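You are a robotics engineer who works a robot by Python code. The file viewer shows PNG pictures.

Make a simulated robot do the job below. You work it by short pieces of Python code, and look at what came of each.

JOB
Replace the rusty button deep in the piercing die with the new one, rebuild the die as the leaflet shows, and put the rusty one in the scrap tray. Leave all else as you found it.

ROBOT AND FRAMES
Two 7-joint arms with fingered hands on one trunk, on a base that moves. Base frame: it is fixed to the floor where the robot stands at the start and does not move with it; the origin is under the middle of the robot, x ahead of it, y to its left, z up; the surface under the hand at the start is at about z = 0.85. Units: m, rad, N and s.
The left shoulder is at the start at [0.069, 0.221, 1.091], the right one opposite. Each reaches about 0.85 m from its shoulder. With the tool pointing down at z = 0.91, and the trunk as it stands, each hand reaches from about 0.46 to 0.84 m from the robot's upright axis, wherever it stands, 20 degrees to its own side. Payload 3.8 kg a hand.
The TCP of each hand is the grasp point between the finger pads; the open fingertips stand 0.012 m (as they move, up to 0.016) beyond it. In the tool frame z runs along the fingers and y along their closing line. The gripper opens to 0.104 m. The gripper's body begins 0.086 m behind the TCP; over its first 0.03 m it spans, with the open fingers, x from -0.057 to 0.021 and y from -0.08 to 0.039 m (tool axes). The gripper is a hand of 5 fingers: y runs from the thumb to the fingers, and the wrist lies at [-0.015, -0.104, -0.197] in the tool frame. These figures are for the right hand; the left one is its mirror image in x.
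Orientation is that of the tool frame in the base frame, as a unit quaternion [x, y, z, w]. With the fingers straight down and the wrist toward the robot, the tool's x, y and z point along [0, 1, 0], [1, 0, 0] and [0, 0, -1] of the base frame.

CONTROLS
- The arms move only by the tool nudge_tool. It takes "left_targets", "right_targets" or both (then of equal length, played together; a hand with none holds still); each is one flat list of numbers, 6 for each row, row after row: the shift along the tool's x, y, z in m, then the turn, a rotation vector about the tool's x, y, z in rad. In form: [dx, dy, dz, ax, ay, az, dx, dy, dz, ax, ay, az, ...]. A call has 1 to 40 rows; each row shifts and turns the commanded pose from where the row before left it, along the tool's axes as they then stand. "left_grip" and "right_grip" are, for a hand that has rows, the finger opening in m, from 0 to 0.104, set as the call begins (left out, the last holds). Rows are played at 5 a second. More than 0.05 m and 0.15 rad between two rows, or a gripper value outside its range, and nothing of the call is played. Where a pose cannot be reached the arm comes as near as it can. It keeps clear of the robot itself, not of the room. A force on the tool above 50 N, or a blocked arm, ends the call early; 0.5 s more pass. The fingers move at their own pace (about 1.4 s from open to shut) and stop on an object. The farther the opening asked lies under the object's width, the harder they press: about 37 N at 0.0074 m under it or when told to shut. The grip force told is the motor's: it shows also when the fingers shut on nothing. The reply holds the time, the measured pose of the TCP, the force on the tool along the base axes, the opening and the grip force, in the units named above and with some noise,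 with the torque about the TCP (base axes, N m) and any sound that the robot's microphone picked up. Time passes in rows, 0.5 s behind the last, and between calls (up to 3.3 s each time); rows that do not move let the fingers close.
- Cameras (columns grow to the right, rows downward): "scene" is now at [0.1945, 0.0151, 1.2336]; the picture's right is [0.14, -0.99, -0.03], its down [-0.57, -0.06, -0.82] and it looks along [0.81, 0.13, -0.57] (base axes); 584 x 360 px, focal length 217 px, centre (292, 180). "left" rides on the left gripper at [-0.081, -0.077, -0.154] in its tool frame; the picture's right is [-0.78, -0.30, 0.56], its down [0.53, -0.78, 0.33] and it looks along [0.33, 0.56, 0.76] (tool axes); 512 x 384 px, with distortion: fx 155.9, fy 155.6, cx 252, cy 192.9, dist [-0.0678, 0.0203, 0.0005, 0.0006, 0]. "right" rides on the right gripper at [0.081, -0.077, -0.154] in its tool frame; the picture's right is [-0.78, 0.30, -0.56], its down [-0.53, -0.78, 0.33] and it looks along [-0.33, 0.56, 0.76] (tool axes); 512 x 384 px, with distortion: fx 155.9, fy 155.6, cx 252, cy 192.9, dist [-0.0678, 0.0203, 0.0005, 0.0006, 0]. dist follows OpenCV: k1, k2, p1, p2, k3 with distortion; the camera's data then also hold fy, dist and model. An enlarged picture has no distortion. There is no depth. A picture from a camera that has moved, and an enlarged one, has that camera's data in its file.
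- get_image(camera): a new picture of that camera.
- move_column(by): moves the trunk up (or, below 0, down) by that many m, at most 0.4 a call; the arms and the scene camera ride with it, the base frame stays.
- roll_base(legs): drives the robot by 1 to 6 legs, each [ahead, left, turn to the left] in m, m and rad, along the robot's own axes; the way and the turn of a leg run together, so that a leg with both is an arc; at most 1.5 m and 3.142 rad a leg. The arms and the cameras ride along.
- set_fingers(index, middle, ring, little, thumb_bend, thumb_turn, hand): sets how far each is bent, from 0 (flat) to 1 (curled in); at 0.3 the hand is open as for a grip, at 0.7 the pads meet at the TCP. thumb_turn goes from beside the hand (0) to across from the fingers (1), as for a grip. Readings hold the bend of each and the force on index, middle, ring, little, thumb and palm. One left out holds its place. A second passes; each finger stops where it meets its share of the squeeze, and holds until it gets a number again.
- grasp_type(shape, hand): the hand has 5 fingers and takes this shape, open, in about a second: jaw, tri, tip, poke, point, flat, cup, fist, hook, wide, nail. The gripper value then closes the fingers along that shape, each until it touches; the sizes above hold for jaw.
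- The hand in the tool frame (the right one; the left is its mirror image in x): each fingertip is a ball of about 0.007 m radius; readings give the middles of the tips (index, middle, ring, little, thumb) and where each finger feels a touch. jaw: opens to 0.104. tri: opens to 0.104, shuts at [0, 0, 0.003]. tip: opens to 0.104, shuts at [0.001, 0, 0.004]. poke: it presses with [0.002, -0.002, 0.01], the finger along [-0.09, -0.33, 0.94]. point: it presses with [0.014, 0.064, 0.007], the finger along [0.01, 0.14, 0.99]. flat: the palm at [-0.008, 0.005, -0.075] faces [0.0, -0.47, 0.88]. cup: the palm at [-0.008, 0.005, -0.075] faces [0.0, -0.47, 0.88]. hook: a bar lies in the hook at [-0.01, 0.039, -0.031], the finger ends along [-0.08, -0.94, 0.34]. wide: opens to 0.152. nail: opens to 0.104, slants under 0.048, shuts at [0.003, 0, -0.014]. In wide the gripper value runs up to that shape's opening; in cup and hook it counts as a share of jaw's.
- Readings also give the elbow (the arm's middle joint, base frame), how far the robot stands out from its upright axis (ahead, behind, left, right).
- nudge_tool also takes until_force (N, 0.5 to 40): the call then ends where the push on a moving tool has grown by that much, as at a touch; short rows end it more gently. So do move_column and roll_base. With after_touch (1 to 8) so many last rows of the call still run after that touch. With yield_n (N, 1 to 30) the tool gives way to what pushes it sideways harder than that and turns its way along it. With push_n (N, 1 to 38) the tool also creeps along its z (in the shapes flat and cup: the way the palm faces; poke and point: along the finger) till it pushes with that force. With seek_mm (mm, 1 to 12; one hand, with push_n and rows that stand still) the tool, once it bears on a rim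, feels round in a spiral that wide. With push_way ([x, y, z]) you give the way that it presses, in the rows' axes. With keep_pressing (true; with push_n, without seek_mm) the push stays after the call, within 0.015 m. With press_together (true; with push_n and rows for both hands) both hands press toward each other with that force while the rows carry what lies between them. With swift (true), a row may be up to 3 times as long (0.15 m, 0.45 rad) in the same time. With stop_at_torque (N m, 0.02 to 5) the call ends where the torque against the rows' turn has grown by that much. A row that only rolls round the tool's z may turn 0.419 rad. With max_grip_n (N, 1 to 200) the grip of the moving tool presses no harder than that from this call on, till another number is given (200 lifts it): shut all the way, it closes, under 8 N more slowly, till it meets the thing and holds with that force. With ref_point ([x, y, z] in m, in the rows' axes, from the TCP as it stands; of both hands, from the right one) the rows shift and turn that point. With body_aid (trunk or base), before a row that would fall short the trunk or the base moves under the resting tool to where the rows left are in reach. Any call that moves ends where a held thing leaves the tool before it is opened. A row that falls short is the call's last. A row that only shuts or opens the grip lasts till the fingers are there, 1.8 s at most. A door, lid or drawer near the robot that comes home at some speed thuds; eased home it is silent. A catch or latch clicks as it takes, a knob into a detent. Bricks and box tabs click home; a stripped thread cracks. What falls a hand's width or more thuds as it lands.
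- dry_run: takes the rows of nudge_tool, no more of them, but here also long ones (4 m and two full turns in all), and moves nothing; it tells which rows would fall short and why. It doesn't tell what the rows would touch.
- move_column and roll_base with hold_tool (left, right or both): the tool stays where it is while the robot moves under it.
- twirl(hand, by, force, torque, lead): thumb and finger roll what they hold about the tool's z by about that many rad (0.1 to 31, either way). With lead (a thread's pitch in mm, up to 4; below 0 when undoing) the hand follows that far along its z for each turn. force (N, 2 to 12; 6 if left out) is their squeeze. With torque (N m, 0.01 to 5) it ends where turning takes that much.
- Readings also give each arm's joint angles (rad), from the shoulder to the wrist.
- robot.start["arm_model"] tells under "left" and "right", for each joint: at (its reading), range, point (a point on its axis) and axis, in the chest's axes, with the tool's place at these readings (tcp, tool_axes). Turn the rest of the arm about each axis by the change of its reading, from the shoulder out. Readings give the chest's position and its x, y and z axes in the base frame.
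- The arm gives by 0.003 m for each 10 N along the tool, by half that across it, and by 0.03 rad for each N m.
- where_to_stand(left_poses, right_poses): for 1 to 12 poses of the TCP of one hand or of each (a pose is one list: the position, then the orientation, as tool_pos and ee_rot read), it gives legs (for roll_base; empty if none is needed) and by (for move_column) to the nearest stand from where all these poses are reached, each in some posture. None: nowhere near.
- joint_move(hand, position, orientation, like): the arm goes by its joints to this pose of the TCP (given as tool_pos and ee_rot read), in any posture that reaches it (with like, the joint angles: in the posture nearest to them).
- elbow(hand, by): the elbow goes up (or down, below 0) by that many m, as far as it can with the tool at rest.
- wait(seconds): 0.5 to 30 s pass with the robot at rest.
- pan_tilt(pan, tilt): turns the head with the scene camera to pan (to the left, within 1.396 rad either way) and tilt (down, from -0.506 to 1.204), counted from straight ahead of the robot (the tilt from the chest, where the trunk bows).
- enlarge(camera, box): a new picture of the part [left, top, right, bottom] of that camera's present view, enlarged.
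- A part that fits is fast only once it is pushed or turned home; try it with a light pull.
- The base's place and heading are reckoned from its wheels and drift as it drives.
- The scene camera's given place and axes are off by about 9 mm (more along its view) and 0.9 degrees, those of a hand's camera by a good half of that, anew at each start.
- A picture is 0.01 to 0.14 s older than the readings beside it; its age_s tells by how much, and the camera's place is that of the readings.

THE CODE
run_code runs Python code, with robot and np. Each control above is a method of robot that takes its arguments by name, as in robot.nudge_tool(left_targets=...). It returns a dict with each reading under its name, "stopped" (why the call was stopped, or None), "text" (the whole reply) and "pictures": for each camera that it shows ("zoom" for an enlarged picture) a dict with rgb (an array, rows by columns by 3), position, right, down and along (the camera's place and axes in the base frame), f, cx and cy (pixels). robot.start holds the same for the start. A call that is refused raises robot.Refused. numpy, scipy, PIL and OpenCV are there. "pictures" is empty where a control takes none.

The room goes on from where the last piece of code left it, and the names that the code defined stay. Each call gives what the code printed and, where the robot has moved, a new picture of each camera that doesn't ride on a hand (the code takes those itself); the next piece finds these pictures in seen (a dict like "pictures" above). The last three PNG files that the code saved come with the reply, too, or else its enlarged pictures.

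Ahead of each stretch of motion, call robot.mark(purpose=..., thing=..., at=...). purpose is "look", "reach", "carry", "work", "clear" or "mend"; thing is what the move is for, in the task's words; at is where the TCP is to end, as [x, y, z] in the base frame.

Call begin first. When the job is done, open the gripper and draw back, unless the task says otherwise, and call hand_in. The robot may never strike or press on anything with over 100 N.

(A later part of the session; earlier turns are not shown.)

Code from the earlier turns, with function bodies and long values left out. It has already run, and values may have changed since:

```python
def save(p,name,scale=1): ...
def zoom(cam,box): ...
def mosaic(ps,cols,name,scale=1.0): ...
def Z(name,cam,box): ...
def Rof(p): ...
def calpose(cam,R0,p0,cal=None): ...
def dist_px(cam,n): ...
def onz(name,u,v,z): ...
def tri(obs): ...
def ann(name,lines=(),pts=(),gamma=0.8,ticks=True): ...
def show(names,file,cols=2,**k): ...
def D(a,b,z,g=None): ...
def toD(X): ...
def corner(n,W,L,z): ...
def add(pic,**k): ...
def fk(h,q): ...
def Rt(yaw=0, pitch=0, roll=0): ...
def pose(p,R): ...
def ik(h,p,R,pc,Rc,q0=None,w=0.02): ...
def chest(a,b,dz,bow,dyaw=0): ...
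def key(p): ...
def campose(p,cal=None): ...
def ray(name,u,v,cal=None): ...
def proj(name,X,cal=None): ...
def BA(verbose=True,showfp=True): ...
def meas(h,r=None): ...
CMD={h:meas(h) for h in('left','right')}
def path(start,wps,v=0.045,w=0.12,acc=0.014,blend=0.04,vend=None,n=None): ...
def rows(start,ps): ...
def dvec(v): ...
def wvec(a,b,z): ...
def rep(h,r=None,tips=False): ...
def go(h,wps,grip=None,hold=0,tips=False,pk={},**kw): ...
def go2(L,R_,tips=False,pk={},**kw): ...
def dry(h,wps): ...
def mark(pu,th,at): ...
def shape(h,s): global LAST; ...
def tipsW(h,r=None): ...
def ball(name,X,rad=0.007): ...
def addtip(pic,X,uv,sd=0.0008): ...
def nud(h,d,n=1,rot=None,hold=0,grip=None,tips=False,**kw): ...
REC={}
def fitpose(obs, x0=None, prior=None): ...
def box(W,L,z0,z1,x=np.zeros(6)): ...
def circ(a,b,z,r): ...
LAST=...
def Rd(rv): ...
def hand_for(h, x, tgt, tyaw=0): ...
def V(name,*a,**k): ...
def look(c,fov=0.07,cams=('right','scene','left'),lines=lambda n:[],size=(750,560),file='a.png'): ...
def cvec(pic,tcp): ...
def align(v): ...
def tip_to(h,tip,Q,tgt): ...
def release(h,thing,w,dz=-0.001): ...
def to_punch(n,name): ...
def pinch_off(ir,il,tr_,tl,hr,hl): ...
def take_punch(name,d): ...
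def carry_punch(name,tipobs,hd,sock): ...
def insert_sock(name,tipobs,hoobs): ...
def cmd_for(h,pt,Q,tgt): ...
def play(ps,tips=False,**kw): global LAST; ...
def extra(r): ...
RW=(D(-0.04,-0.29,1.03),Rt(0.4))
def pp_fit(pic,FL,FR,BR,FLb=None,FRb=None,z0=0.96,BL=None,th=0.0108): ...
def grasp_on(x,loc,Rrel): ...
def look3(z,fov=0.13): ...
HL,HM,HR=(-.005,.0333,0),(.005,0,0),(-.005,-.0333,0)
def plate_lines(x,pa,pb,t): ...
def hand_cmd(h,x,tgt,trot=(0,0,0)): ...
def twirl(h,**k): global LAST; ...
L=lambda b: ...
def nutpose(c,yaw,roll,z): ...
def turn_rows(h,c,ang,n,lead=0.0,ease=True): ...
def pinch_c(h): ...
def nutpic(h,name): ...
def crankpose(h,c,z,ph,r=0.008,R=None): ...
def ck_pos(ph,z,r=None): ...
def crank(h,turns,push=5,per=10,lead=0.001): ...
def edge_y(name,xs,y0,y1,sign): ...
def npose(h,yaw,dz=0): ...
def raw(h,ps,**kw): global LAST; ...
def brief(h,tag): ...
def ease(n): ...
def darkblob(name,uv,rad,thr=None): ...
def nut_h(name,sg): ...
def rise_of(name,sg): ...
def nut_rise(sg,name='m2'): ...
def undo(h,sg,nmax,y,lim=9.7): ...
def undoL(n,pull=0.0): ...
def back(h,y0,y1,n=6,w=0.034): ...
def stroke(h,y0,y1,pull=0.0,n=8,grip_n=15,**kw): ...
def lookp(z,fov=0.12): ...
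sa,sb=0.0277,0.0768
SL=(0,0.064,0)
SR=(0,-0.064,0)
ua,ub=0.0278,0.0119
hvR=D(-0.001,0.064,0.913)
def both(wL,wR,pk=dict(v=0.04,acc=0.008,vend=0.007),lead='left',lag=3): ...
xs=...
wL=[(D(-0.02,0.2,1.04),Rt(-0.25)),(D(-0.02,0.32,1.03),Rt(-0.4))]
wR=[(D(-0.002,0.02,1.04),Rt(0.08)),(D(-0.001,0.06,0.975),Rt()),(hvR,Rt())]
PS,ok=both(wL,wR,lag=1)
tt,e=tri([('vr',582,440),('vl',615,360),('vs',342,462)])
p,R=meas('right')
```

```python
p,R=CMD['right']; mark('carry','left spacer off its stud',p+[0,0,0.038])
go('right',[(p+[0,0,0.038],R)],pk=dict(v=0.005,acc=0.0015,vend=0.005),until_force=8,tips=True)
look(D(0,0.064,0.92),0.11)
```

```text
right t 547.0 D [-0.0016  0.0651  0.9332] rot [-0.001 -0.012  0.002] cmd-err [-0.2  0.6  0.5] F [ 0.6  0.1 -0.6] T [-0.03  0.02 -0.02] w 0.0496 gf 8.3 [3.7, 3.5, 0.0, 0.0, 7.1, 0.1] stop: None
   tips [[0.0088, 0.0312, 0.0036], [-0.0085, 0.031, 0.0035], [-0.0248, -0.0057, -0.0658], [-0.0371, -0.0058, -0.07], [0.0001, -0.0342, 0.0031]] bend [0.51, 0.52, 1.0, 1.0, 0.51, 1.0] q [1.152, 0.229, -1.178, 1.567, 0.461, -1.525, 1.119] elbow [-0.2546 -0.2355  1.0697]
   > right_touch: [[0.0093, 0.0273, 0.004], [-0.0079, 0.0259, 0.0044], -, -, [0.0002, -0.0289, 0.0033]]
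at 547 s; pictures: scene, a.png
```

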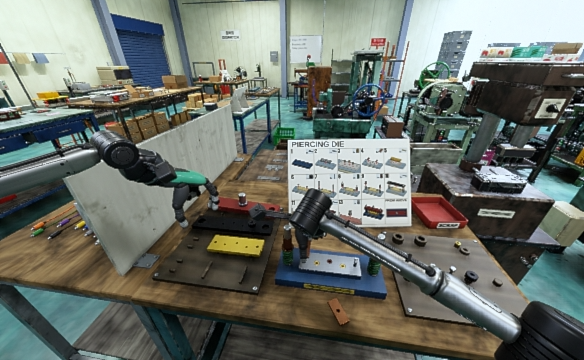

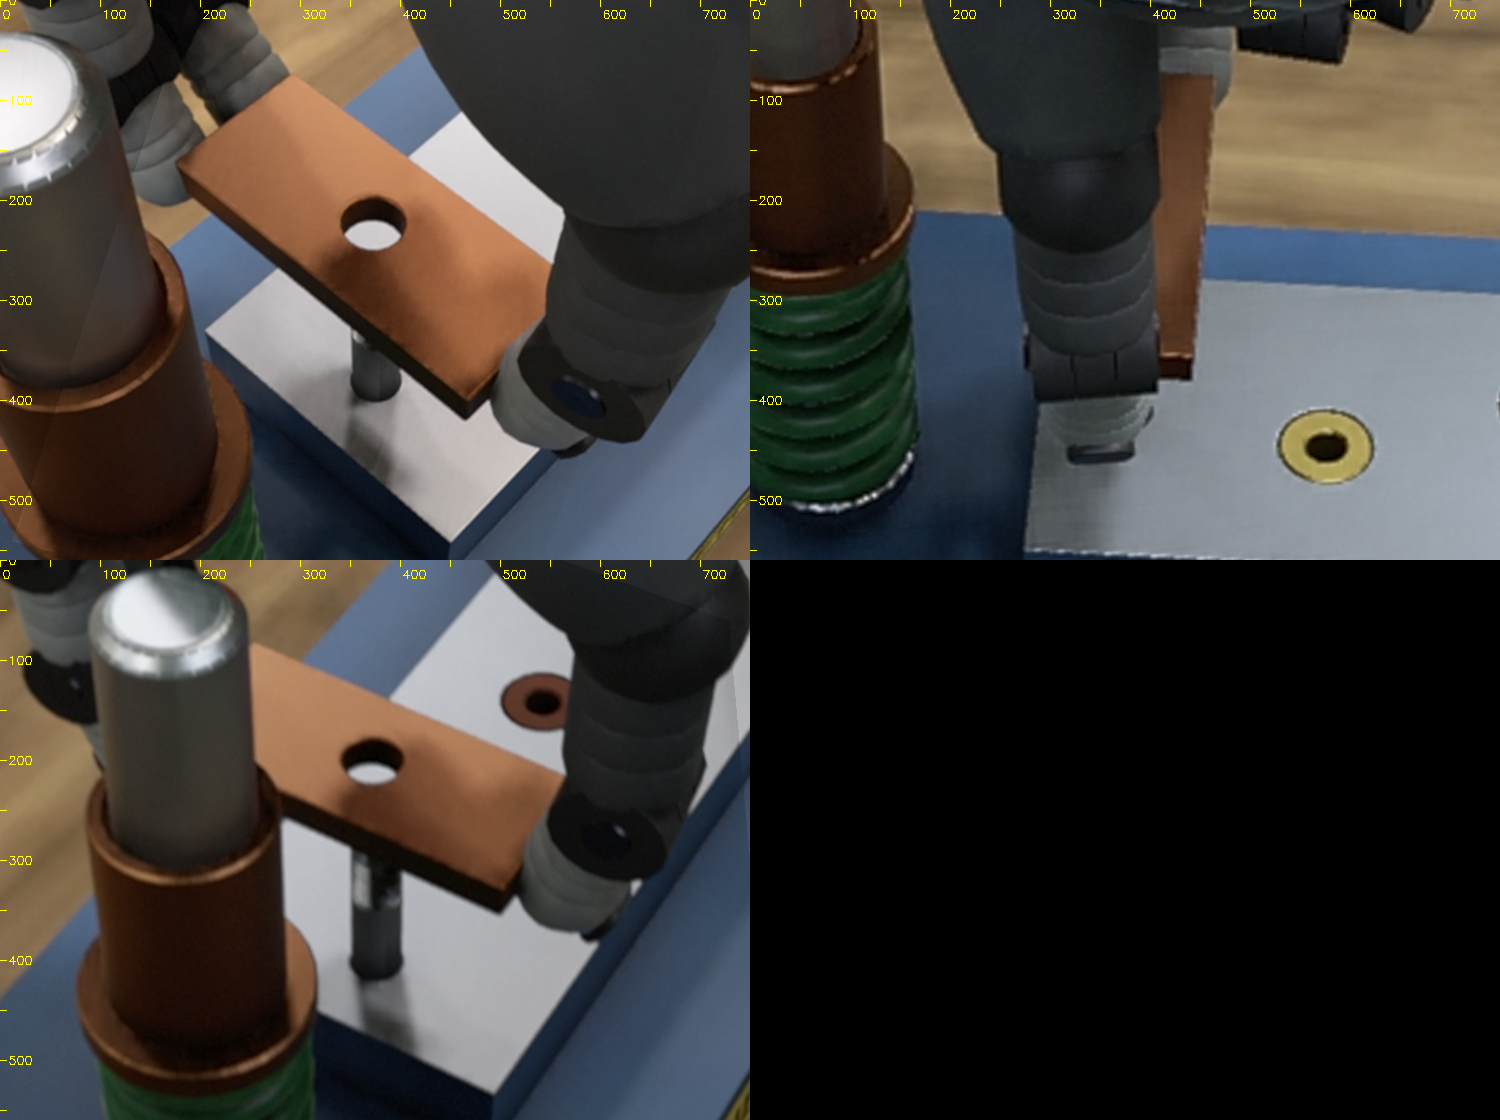

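```python
x=fitpose([('vr',(0,0,0),373,223),('vl',(0,0,0),372,201),('vr',(-ua,ub,0),468,398),('vl',(-ua,ub,0),504,331),('vr',(ua,ub,0),179,165),('vr',(ua,-ub,0),291,73),('vs',(ua,-ub,0),464,75),('vs',(-ua,-ub,0),444,356)],[0,0.064,0.935,0,0,0],prior=[.05,.05,.05,.02,.05,.05])
REC['spL_hold']=(meas('right'),x); x=x.copy(); x[3:]=0
pT,RT=hand_cmd('right',x,(0.0185,-0.415,0.8735+0.006+0.015),(0,0,0.3))
p,R=CMD['right']
wR=[(D(0.01,0.045,0.965),R),(D(0.085,-0.04,0.98),Rt(0.1)),(D(0.085,-0.2,0.98),RT),(D(0.03,-0.4,0.965),RT),(pT+[0,0,0.02],RT),(pT,RT)]
hvL=D(0.002,0,0.915)
wL=[(D(-0.01,0.2,1.04),Rt(-0.3)),(D(0.002,0.02,1.035),Rt(-0.03)),(D(0.002,0,0.96),Rt()),(hvL,Rt())]
PS,ok=both(wL,wR,pk=dict(v=0.035,acc=0.007,vend=0.006),lead='right',lag=4)
if ok:
    mark('carry','left spacer to the pedestal; left hand to the die plate',pT)
    play(PS,tips=True)
    V('p1','scene',D(0.0185,-0.415,0.882),0.1,maxtiles=4); V('p2','right',D(0.0185,-0.415,0.882),0.1,maxtiles=4)
    V('vs','scene',D(0,0,0.9),0.12,maxtiles=4); V('vl','left',D(0,0,0.9),0.12,maxtiles=4)
    show(['p1','p2','vs','vl'],'a.png',2,gamma=.6)
```

```text
pose [-0.0001  0.0644  0.9356  0.0022  0.021  -0.0025] res [ 0.5 -3.7  2.1  6.7  2.7 -1.3  1.2  3.4 -6.6 -2.8  1.3 -2.   1.2  3.9 -0.5 -3.9]
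22 min tcp 0.276 min cam 0.169
every row is in reach
left t 552.5 D [0.0016 0.0008 0.9179] rot [-0.     0.003  0.002] cmd-err [-0.4  0.8  2.9] F [-0.3  0.5  0.3] T [0.01 0.   0.  ] w 0.0692 gf 0.1 [0.0, 0.0, 0.0, 0.0, 0.0, 0.0] stop: None
   tips [[-0.0084, 0.0403, 0.0046], [0.0095, 0.0417, 0.0044], [0.0244, -0.0067, -0.0551], [0.0356, -0.0083, -0.062], [0.0, -0.0422, 0.0029]] bend [0.44, 0.44, 0.95, 0.96, 0.44, 0.99] q [1.587, 0.34, -1.717, 1.587, 0.853, -1.246, 1.419] elbow [-0.2288  0.3117  1.1724]
right t 552.5 D [ 0.0176 -0.4139  0.8936] rot [-0.003 -0.01   0.301] cmd-err [0.7 1.3 1.8] F [ 0.1 -0.4  0.1] T [ 0.02 -0.    0.05] w 0.0496 gf 8.1 [3.7, 3.3, 0.0, 0.0, 7.1, 0.0] stop: None
   tips [[0.0088, 0.0312, 0.0036], [-0.0087, 0.031, 0.0036], [-0.0248, -0.0057, -0.0658], [-0.0371, -0.0058, -0.07], [-0.0015, -0.0342, 0.0028]] bend [0.51, 0.51, 1.0, 1.0, 0.5, 1.0] q [0.812, 1.166, -0.747, 1.375, 1.436, -0.892, -0.276] elbow [-0.4098 -0.4627  1.1115]
   > right_touch: [[0.0095, 0.0265, 0.0044], [-0.009, 0.0268, 0.0044], -, -, [0.0002, -0.0295, 0.0034]]
at 553 s; pictures: scene, a.png
```

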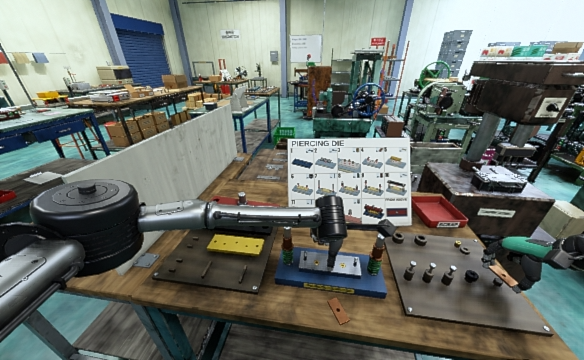

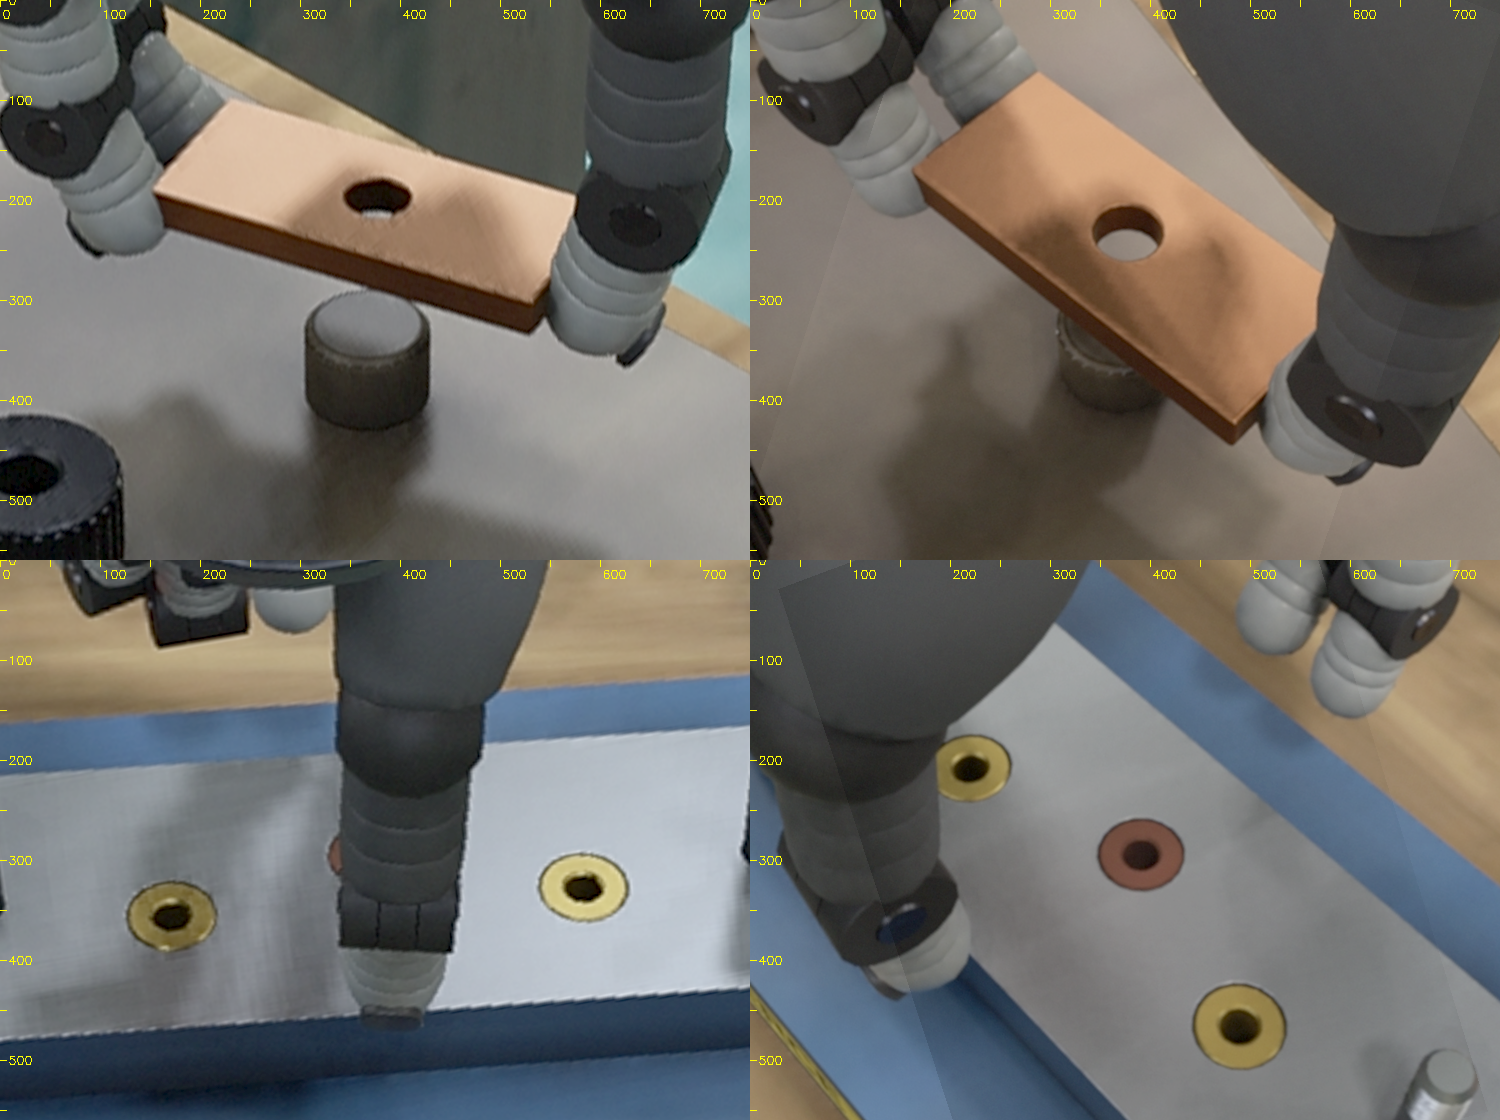

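```python
hs,e=tri([('p1',378,196),('p2',378,232)]); pe=onz('p1',367,324,0.8728); print(toD(hs),e,toD(pe),proj('p2',pe))
d=dvec(pe-hs); print(d)
print('left own cam: rusty',toD(onz('vl',391,294,0.8905)),toD(onz('vl',489,466,0.8905)))
if np.abs(d[:2]).max()<0.005:
    p,R=CMD['right']; q=p+wvec(d[0]*.8,d[1]*.8,-0.008)
    mark('carry','left spacer onto the pedestal',q+[0,0,-0.009])
    go('right',[(q,R),(q+[0,0,-0.014],R)],pk=dict(v=0.005,acc=0.004,blend=0.003),until_force=1.5,tips=True)
    REC['spL_place']=meas('right')
    V('p1','scene',D(0.0185,-0.415,0.875),0.1,maxtiles=4); V('p2','right',D(0.0185,-0.415,0.875),0.1,maxtiles=4); show(['p1','p2'],'a.png',2,gamma=.6)
```

```text
[ 0.0158 -0.4134  0.8979] [0.0006 0.0006] [ 0.0209 -0.4159  0.8728] [372.4617 302.0244]
[ 0.0051 -0.0026 -0.0251]
left own cam: rusty [0.0043 0.0007 0.8905] [-0.0059 -0.0326  0.8905]
at 553 s; pictures: none, as the robot has not moved
```

```python
pe,e=tri([('p1',367,324),('p2',363,322)]); d=dvec(pe-hs); print(toD(pe),e,d)
if np.abs(d[:2]).max()<0.005:
    p,R=CMD['right']; q=p+wvec(d[0]*.9,d[1]*.9,-0.009)
    mark('carry','left spacer onto the pedestal',q+[0,0,-0.008])
    go('right',[(q,R),(q+[0,0,-0.014],R)],pk=dict(v=0.005,acc=0.004,blend=0.003),until_force=1.5,tips=True)
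    REC['spL_place']=meas('right')
    V('p1','scene',D(0.0185,-0.415,0.875),0.1,maxtiles=4); V('p2','right',D(0.0185,-0.415,0.875),0.1,maxtiles=4); show(['p1','p2'],'a.png',2,gamma=.6)
```

```text
[ 0.0164 -0.4116  0.8774] [0.0003 0.0003] [ 0.0006  0.0017 -0.0205]
right t 554.2 D [ 0.0195 -0.413   0.8793] rot [-0.003 -0.01   0.301] cmd-err [1.8 0.2 9.9] F [ 0.   0.  -0.5] T [0.04 0.   0.01] w 0.0494 gf 7.8 [3.9, 3.6, 0.0, 0.0, 7.4, 0.0] stop: stopped in row 6 (right hand): the force on the tool changed by as much as was asked; the commanded pose now lies on the row's line, as far along as the tool got
   tips [[0.0088, 0.0312, 0.0036], [-0.0087, 0.031, 0.0036], [-0.0248, -0.0057, -0.0658], [-0.0371, -0.0058, -0.07], [-0.0001, -0.034, 0.0036]] bend [0.51, 0.51, 1.0, 1.0, 0.5, 1.0] q [0.796, 1.143, -0.75, 1.351, 1.428, -0.867, -0.29] elbow [-0.4054 -0.4565  1.1091]
   > right_touch: [[0.0089, 0.0271, 0.0037], [-0.0093, 0.0272, 0.0041], -, -, [-0.0004, -0.0286, 0.0031]]
at 554 s; pictures: scene, a.png
```

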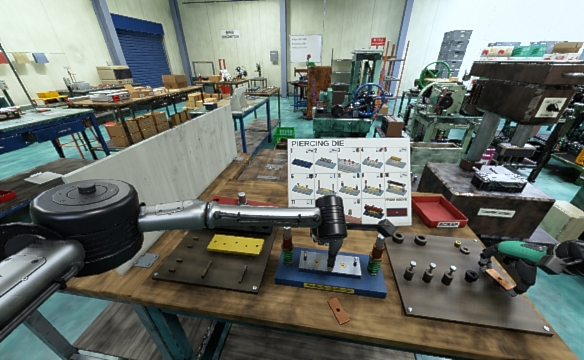

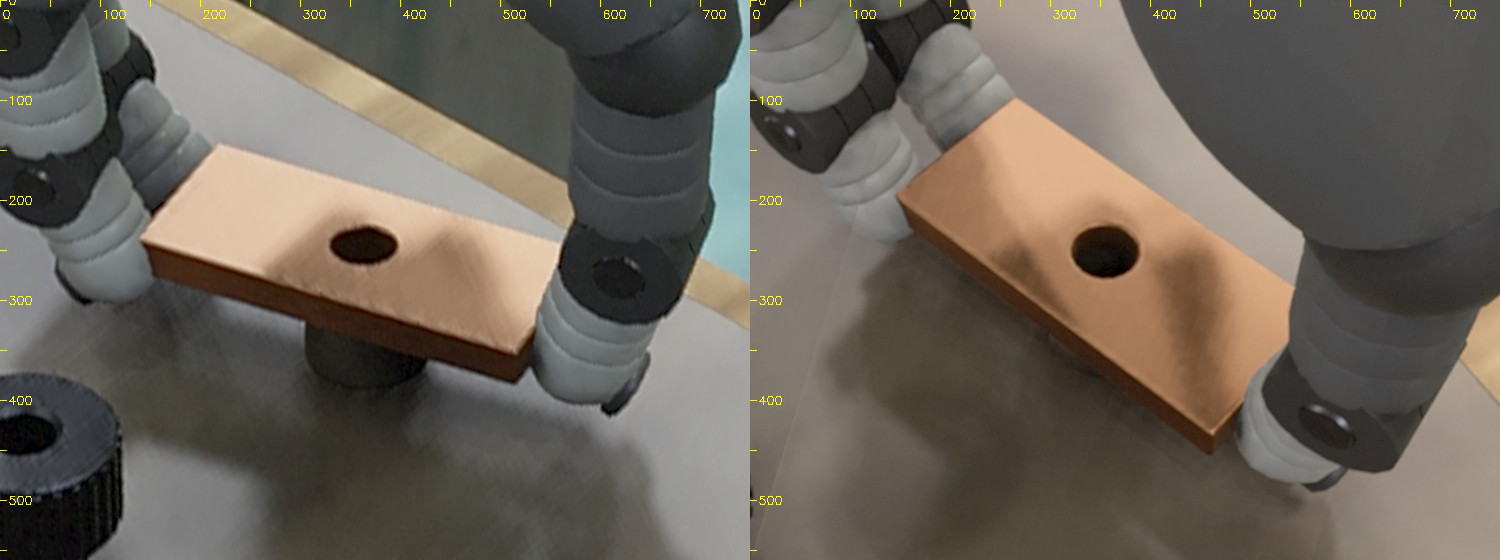

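```python
release('right','left spacer',0.068,dz=-0.0005)
p,R=CMD['right']; mark('clear','left spacer',RW[0])
go('right',[(p+[0,0,0.05],R),(RW[0]+wvec(0.01,-0.03,-0.02),RW[1]),RW],pk=dict(v=0.04,acc=0.012))
V('p1','scene',D(0.0185,-0.39,0.875),0.14,maxtiles=4)
CMD['left']=meas('left'); p,R=CMD['left']; q=D(0.0018,0.0004,0.8892)
mark('reach','die plate',q)
go('left',[(q,Rd((0,-0.012,0))@R)],pk=dict(v=0.007,acc=0.004),until_force=3)
nud('left',(0,0,0),1,hold=3,grip=0.0,max_grip_n=30,tips=True)
REC['dp_grasp']=meas('left'); print([toD(t).round(4) for t in tipsW('left')[[0,1,4]]])
lookp(0.89); show(['p1'],'b.png',1)
```

```text
right t 555.9 D [ 0.018  -0.4123  0.8761] rot [-0.003 -0.01   0.301] cmd-err [-1.6  0.7 -2.7] F [-0.4 -0.4  0.4] T [ 0.01 -0.01  0.03] w 0.0676 gf 0.0 [0.0, 0.0, 0.0, 0.0, 0.0, 0.1] stop: None
right t 557.9 D [-0.039  -0.2914  1.0314] rot [ 0.002 -0.007  0.395] cmd-err [ 1.  -1.4  1.4] F [-0.3  0.7  0. ] T [0.01 0.01 0.  ] w 0.0676 gf 0.1 [0.0, 0.1, 0.1, 0.1, 0.0, 0.0] stop: None
left t 559.6 D [0.0025 0.0001 0.8883] rot [ 0.002 -0.004  0.002] cmd-err [ 0.7 -0.3 -0.9] F [-0.3  0.7 -0.2] T [-0.01 -0.    0.02] w 0.0692 gf 0.0 [0.0, 0.1, 0.1, 0.0, 0.1, 0.1] stop: None
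left t 561.7 D [ 0.0026 -0.0001  0.8885] rot [ 0.002 -0.004  0.002] cmd-err [ 0.6 -0.4 -0.4] F [ 1.2 -0.2 -0.1] T [ 0.04 -0.03  0.  ] w 0.041 gf 29.9 [15.7, 15.5, 0.0, 0.1, 29.8, 0.1] stop: None
   tips [[-0.0092, 0.0271, 0.0038], [0.0088, 0.0261, 0.0046], [0.0251, -0.0072, -0.0624], [0.0359, -0.0083, -0.0689], [-0.0004, -0.0365, 0.0033]] bend [0.54, 0.55, 1.0, 1.0, 0.53, 1.0] q [1.534, 0.325, -1.742, 1.553, 0.792, -1.211, 1.445] elbow [-0.2319  0.3073  1.1568]
   > left_mean force: [0.77, -0.02, 0.17]
   > left_touch: [[-0.0088, 0.0234, 0.0041], [0.0094, 0.0232, 0.0035], -, -, [0.0, -0.0332, 0.0025]]
   > right_mean force: [0.17, -0.09, -0.27]
[array([ 0.0297, -0.0092,  0.8848]), array([0.0287, 0.0088, 0.884 ]), array([-0.0339, -0.0005,  0.8851])]
at 562 s; pictures: scene, a.png, b.png
```

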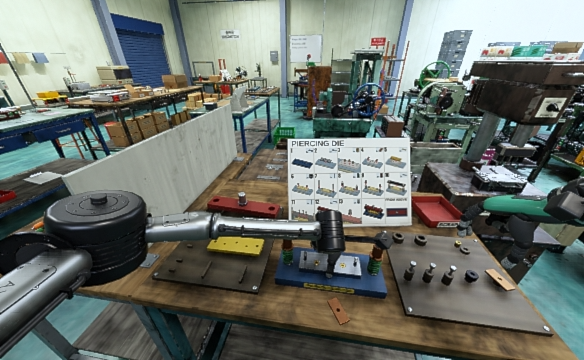

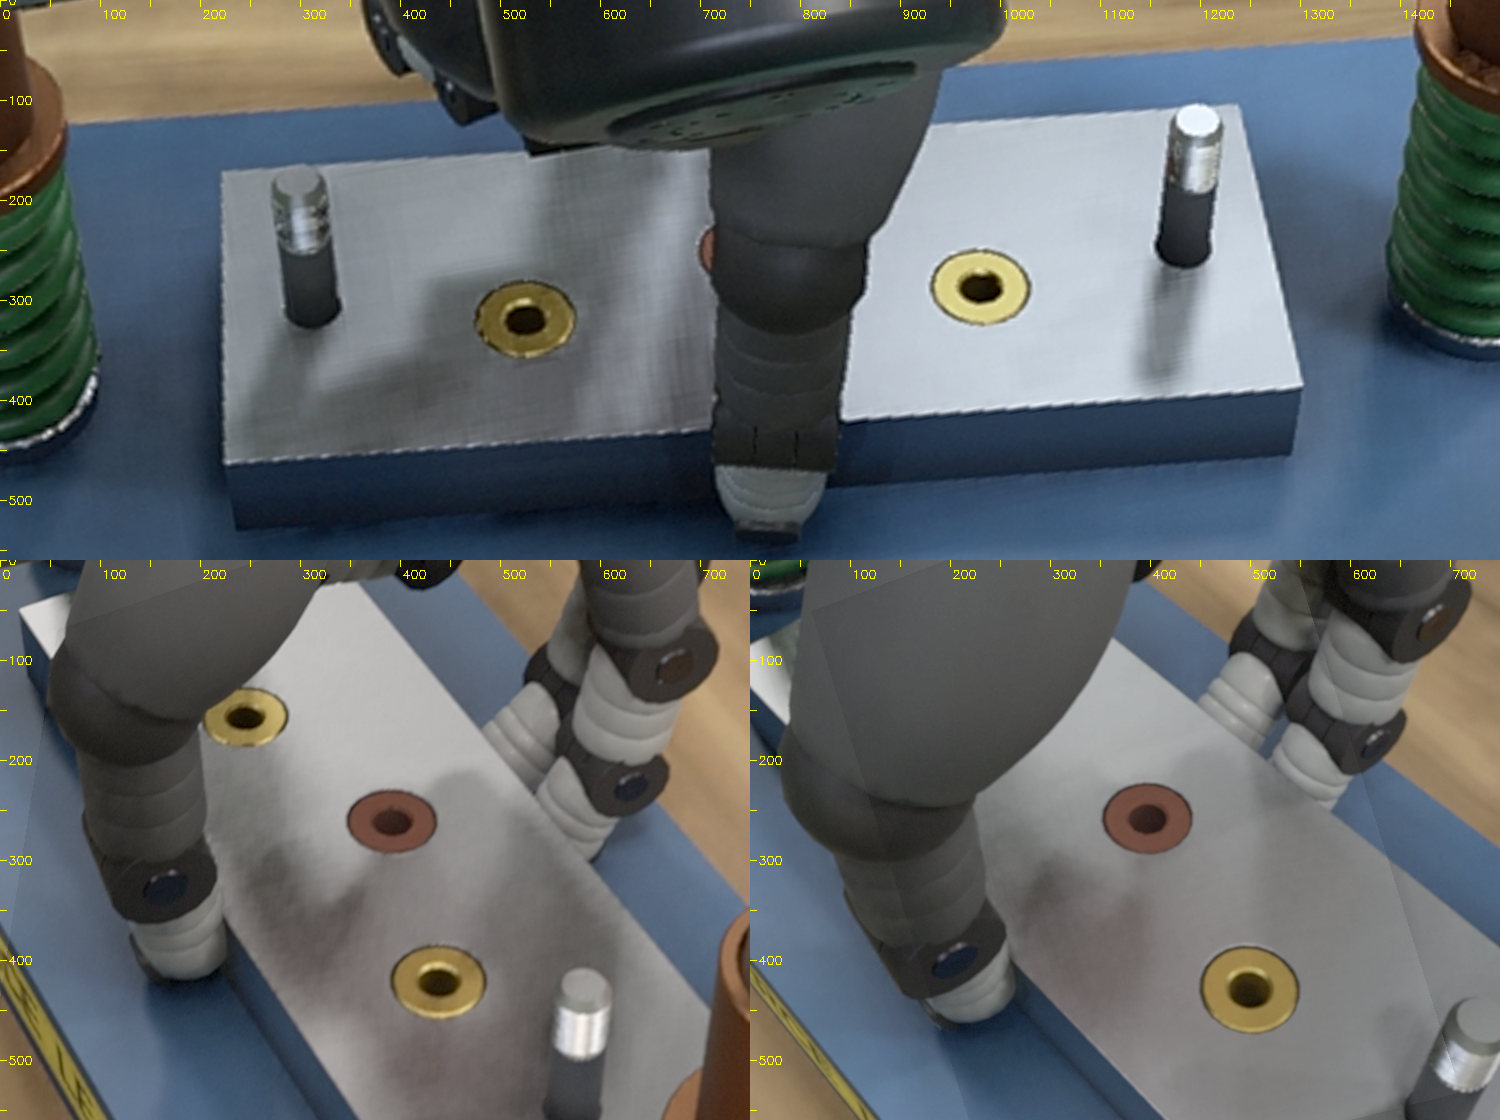

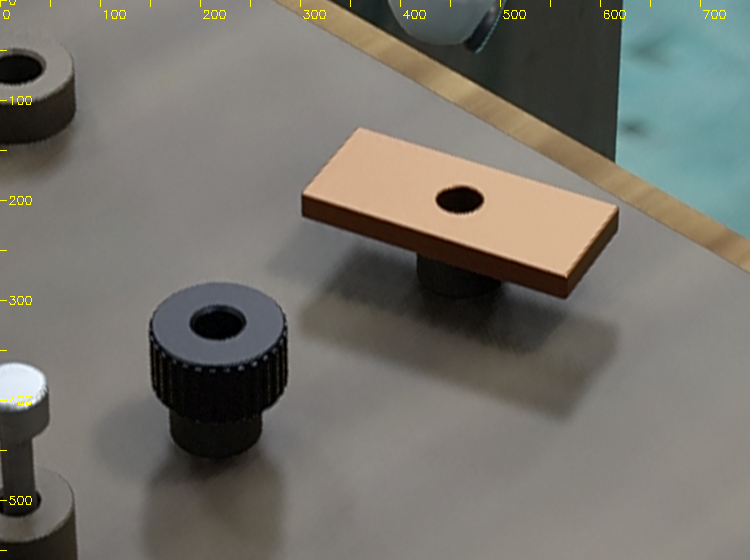

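```python
p,R=CMD['left']; mark('carry','die plate up the studs',p+[0,0,0.011])
go('left',[(p+[0,0,0.012],R)],pk=dict(v=0.003,acc=0.0015,vend=0.003),until_force=14,tips=True)
lookp(0.897)
```

```text
left t 563.3 D [0.0026 0.0009 0.8972] rot [ 0.003 -0.002  0.002] cmd-err [ 0.4  0.7 -3.6] F [  2.8  -1.2 -10.3] T [ 0.02 -0.06  0.  ] w 0.04 gf 30.2 [16.5, 15.0, 0.1, 0.1, 29.1, 0.0] stop: None
   tips [[-0.0092, 0.0271, 0.0038], [0.0088, 0.0261, 0.0046], [0.0241, -0.0053, -0.0654], [0.0365, -0.0065, -0.0708], [-0.0004, -0.0365, 0.0033]] bend [0.54, 0.55, 1.0, 1.0, 0.54, 1.0] q [1.548, 0.335, -1.728, 1.576, 0.805, -1.232, 1.436] elbow [-0.23    0.3106  1.1604]
   > left_touch: [[-0.0098, 0.0231, 0.0043], [0.0093, 0.0228, 0.004], -, -, [0.0008, -0.0328, 0.0026]]
at 563 s; pictures: scene, a.png
```

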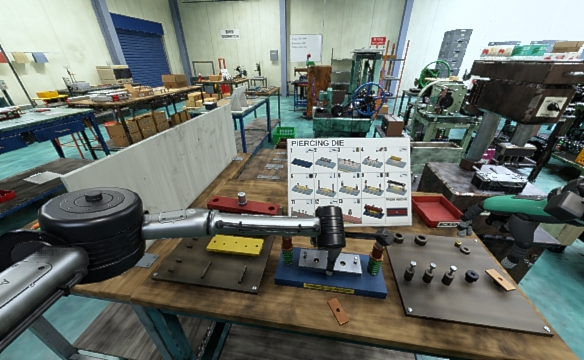

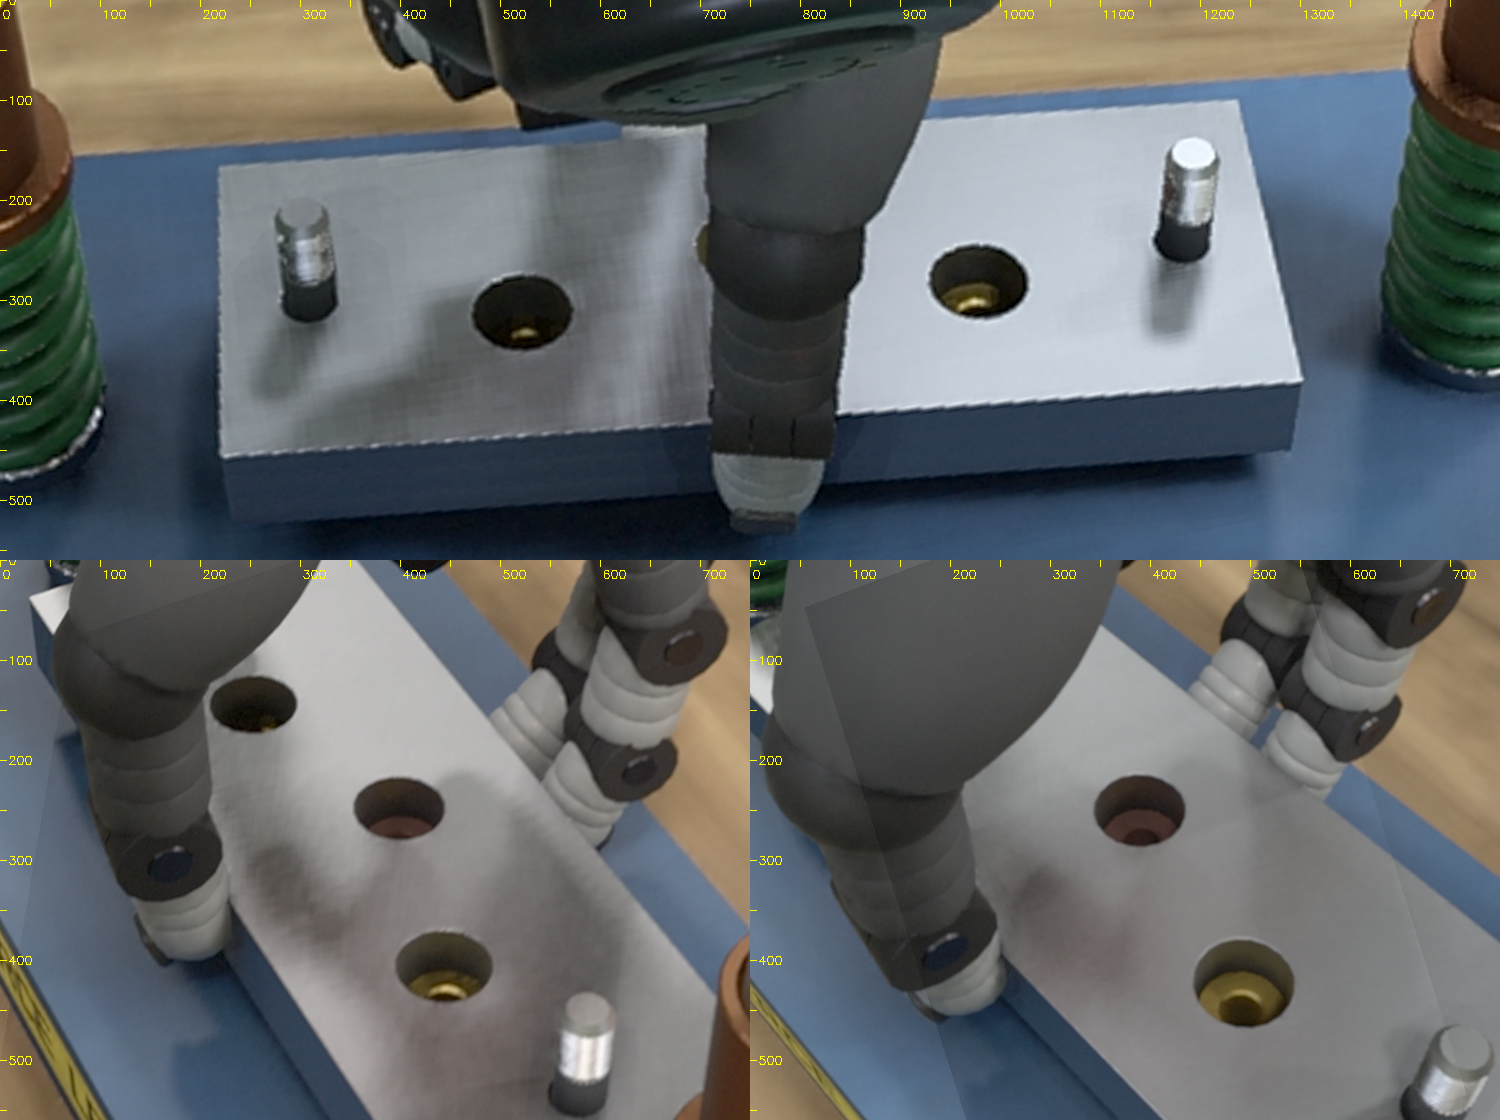

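```python
p,R=CMD['left']; mark('carry','die plate off the studs',p+[0,0,0.046])
go('left',[(p+wvec(0.0003,-0.0001,0.012),R),(p+wvec(0.0004,-0.0001,0.048),R)],pk=dict(v=0.005,acc=0.002,vend=0.005,blend=0.004),until_force=6,tips=True)
lookp(meas('left')[0][2]-0.025,0.16)
```

```text
left t 565.9 D [0.0024 0.0005 0.9471] rot [ 0.002 -0.004  0.002] cmd-err [-0.2  0.4 -1.7] F [-0.5  0.  -9.7] T [ 0.02 -0.09  0.  ] w 0.0396 gf 30.1 [15.0, 14.7, 0.1, 0.0, 29.9, 0.0] stop: None
   tips [[-0.0092, 0.0271, 0.0038], [0.0088, 0.0261, 0.0046], [0.0241, -0.0053, -0.0654], [0.0365, -0.0065, -0.0708], [0.0, -0.0382, 0.0031]] bend [0.54, 0.55, 1.0, 1.0, 0.54, 1.0] q [1.623, 0.351, -1.672, 1.616, 0.885, -1.299, 1.396] elbow [-0.2319  0.3174  1.1823]
   > left_touch: [[-0.0083, 0.0234, 0.0036], [0.0085, 0.0233, 0.0042], -, -, [-0.0005, -0.0327, 0.0035]]
at 566 s; pictures: scene, a.png
```

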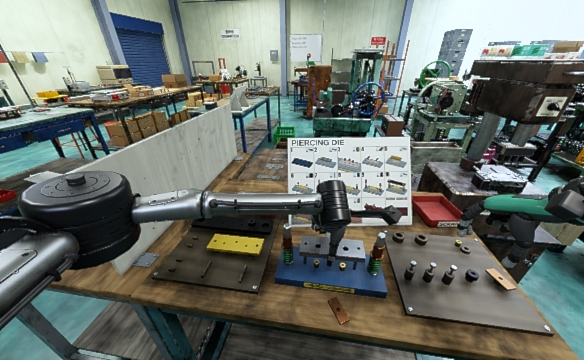

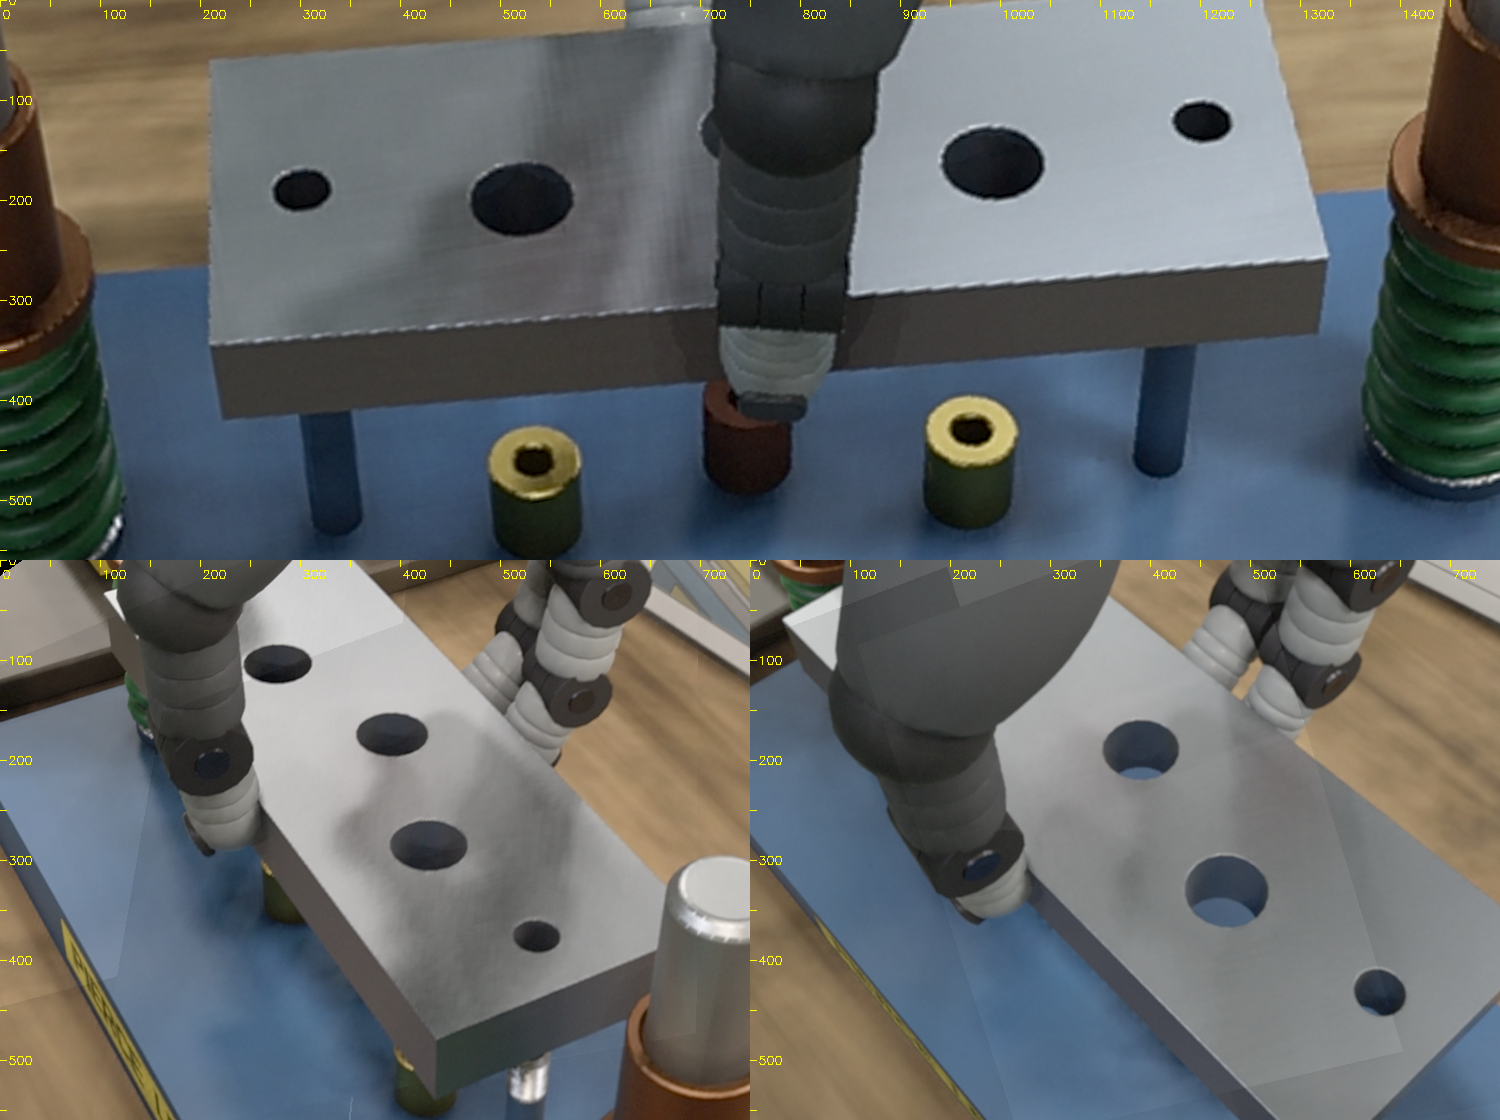

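```python
x=fitpose([('w',(sa,sb,0),211,61),('w',(-sa,sb,0),210,346),('w',(-sa,-sb,0),1328,256),('w',HL,521,198),('w',HR,993,162),('w',SL,302,189),('w',SR,1202,120),
 ('vr',HL,277,103),('vr',HM,392,174),('vr',HR,428,285),('vr',SR,536,375),('vl',HM,391,190),('vl',HR,476,330),('vl',SR,630,432)],[0,0,0.95,0,0,0])
REC['dp_hold']=(meas('left'),x,CMD['left'])
print('buttons',toD(onz('w',535,461,0.8905)),toD(onz('w',972,430,0.8905)))
pT,RT=hand_cmd('left',x,(-0.050,0.271,0.872+0.016+0.012))
p,R=CMD['left']
wL=[(p+wvec(-0.082,0.0,0.006),RT),(p+wvec(-0.085,0.215,0.004),RT),(pT+[0,0,0.025],RT),(pT,RT)]
hvR=D(0.004,-0.0005,0.912)
wR=[(D(-0.02,-0.2,1.04),Rt(0.35)),(D(0.002,-0.02,1.035),Rt(0.22)),(D(0.004,-0.0005,0.96),Rt(0.2)),(hvR,Rt(0.2))]
PS,ok=both(wL,wR,pk=dict(v=0.03,acc=0.007,vend=0.006,blend=0.035),lag=6)
print([tuple(toD(q[0]).round(3).tolist()) for q in PS['left']])
```

```text
pose [-0.0013 -0.0003  0.9497 -0.0247 -0.0216 -0.0012] res [-2.  -2.5 -1.  -0.3 -1.3 -2.7 -1.3  0.2 -1.6 -2.2 -1.9  1.  -0.6 -3.   0.2  2.5 -0.3  0.3  0.1 -0.   0.2  0.1 -0.6  2.9 -0.1  5.5  0.6  6.2]
buttons [-0.0049  0.0331  0.8905] [-0.0047 -0.0335  0.8905]
23 min tcp 0.269 min cam 0.127
every row is in reach
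[(-0.002, 0.0, 0.949), (-0.011, 0.0, 0.95), (-0.024, 0.0, 0.951), (-0.042, 0.0, 0.952), (-0.061, 0.003, 0.953), (-0.075, 0.015, 0.954), (-0.08, 0.034, 0.954), (-0.08, 0.053, 0.954), (-0.08, 0.073, 0.954), (-0.081, 0.092, 0.954), (-0.081, 0.111, 0.954), (-0.081, 0.131, 0.954), (-0.081, 0.15, 0.953), (-0.082, 0.17, 0.953), (-0.082, 0.189, 0.953), (-0.079, 0.208, 0.95), (-0.073, 0.226, 0.946), (-0.065, 0.242, 0.939), (-0.055, 0.257, 0.931), (-0.049, 0.267, 0.921), (-0.047, 0.271, 0.911), (-0.046, 0.271, 0.903), (-0.046, 0.271, 0.899)]
at 566 s; pictures: scene
```

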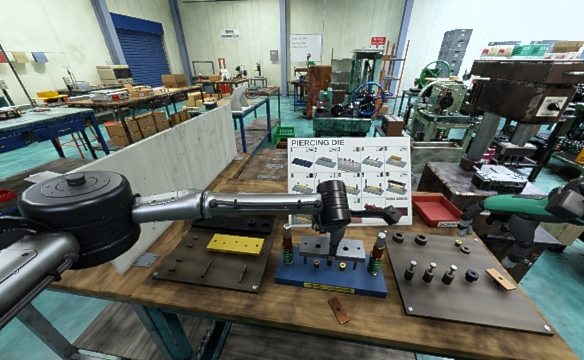

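```python
mark('carry','die plate aside to its rest; right hand to the rusty button',pT)
shape('right','tip')
play(PS,tips=True,right_grip=0.028)
V('p1','scene',D(-0.05,0.271,0.89),0.22,maxtiles=4)
for k in ('right','scene','left'): V('v'+k[0],k,D(0.004,0,0.897),0.09,maxtiles=4)
show(['vr','vs','vl','p1'],'a.png',2,gamma=.6)
```

```text
right t 566.8 D [-0.0376 -0.2918  1.0315] rot [ 0.006 -0.005  0.397] cmd-err [ 2.1 -1.3  1. ] F [ 0.3 -0.1 -0.2] T [ 0.06 -0.01  0.01] w 0.0938 gf 0.0 [0.0, 0.0, 0.0, 0.0, 0.0, 0.0] stop: None
   tips [[-0.0005, 0.0544, 0.0028], [-0.0092, -0.0035, -0.0427], [-0.0243, -0.0073, -0.0548], [-0.0357, -0.008, -0.0616], [-0.0003, -0.0589, 0.0008]] bend [0.32, 0.9, 0.95, 0.96, 0.35, 0.98] q [0.93, 1.288, -0.649, 1.894, 1.389, -1.178, 0.113] elbow [-0.4225 -0.4739  1.1481]
   > left_touch: [[-0.0095, 0.0231, 0.0043], [0.0094, 0.0233, 0.0039], -, -, [0.0001, -0.0318, 0.0039]]
left t 572.8 D [-0.0469  0.2729  0.8975] rot [0.026 0.015 0.002] cmd-err [-0.8  1.5 -1.5] F [  0.1   0.3 -10.2] T [ 0.01 -0.05  0.01] w 0.0387 gf 30.0 [15.0, 14.7, 0.1, 0.1, 29.5, 0.1] stop: None
   tips [[-0.0092, 0.0271, 0.0038], [0.0079, 0.0263, 0.0036], [0.0247, -0.0031, -0.0661], [0.0365, -0.0065, -0.0708], [-0.0035, -0.0374, 0.0029]] bend [0.54, 0.55, 1.0, 1.0, 0.54, 0.98] q [1.576, 1.182, -1.787, 2.021, 0.822, -0.983, 1.103] elbow [-0.3805  0.5016  1.1812]
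right t 572.8 D [0.0026 0.0011 0.9118] rot [ 0.002 -0.004  0.204] cmd-err [-1.4  1.6 -0.2] F [-0.  -0.9  0.5] T [-0.   -0.02 -0.03] w 0.0271 gf 0.0 [0.0, 0.0, 0.0, 0.1, 0.0, 0.0] stop: None
   tips [[-0.0002, 0.0209, 0.0035], [-0.0091, -0.0043, -0.0462], [-0.0243, -0.0073, -0.0548], [-0.0357, -0.008, -0.0616], [-0.0001, -0.0225, 0.0021]] bend [0.58, 0.93, 0.95, 0.96, 0.59, 1.0] q [1.082, 0.473, -1.134, 1.698, 0.585, -1.332, 0.874] elbow [-0.2782 -0.3085  1.0616]
   > left_touch: [[-0.0085, 0.0234, 0.0033], [0.0077, 0.0222, 0.0038], -, -, [-0.0022, -0.0328, 0.0033]]
at 573 s; pictures: scene, a.png
```

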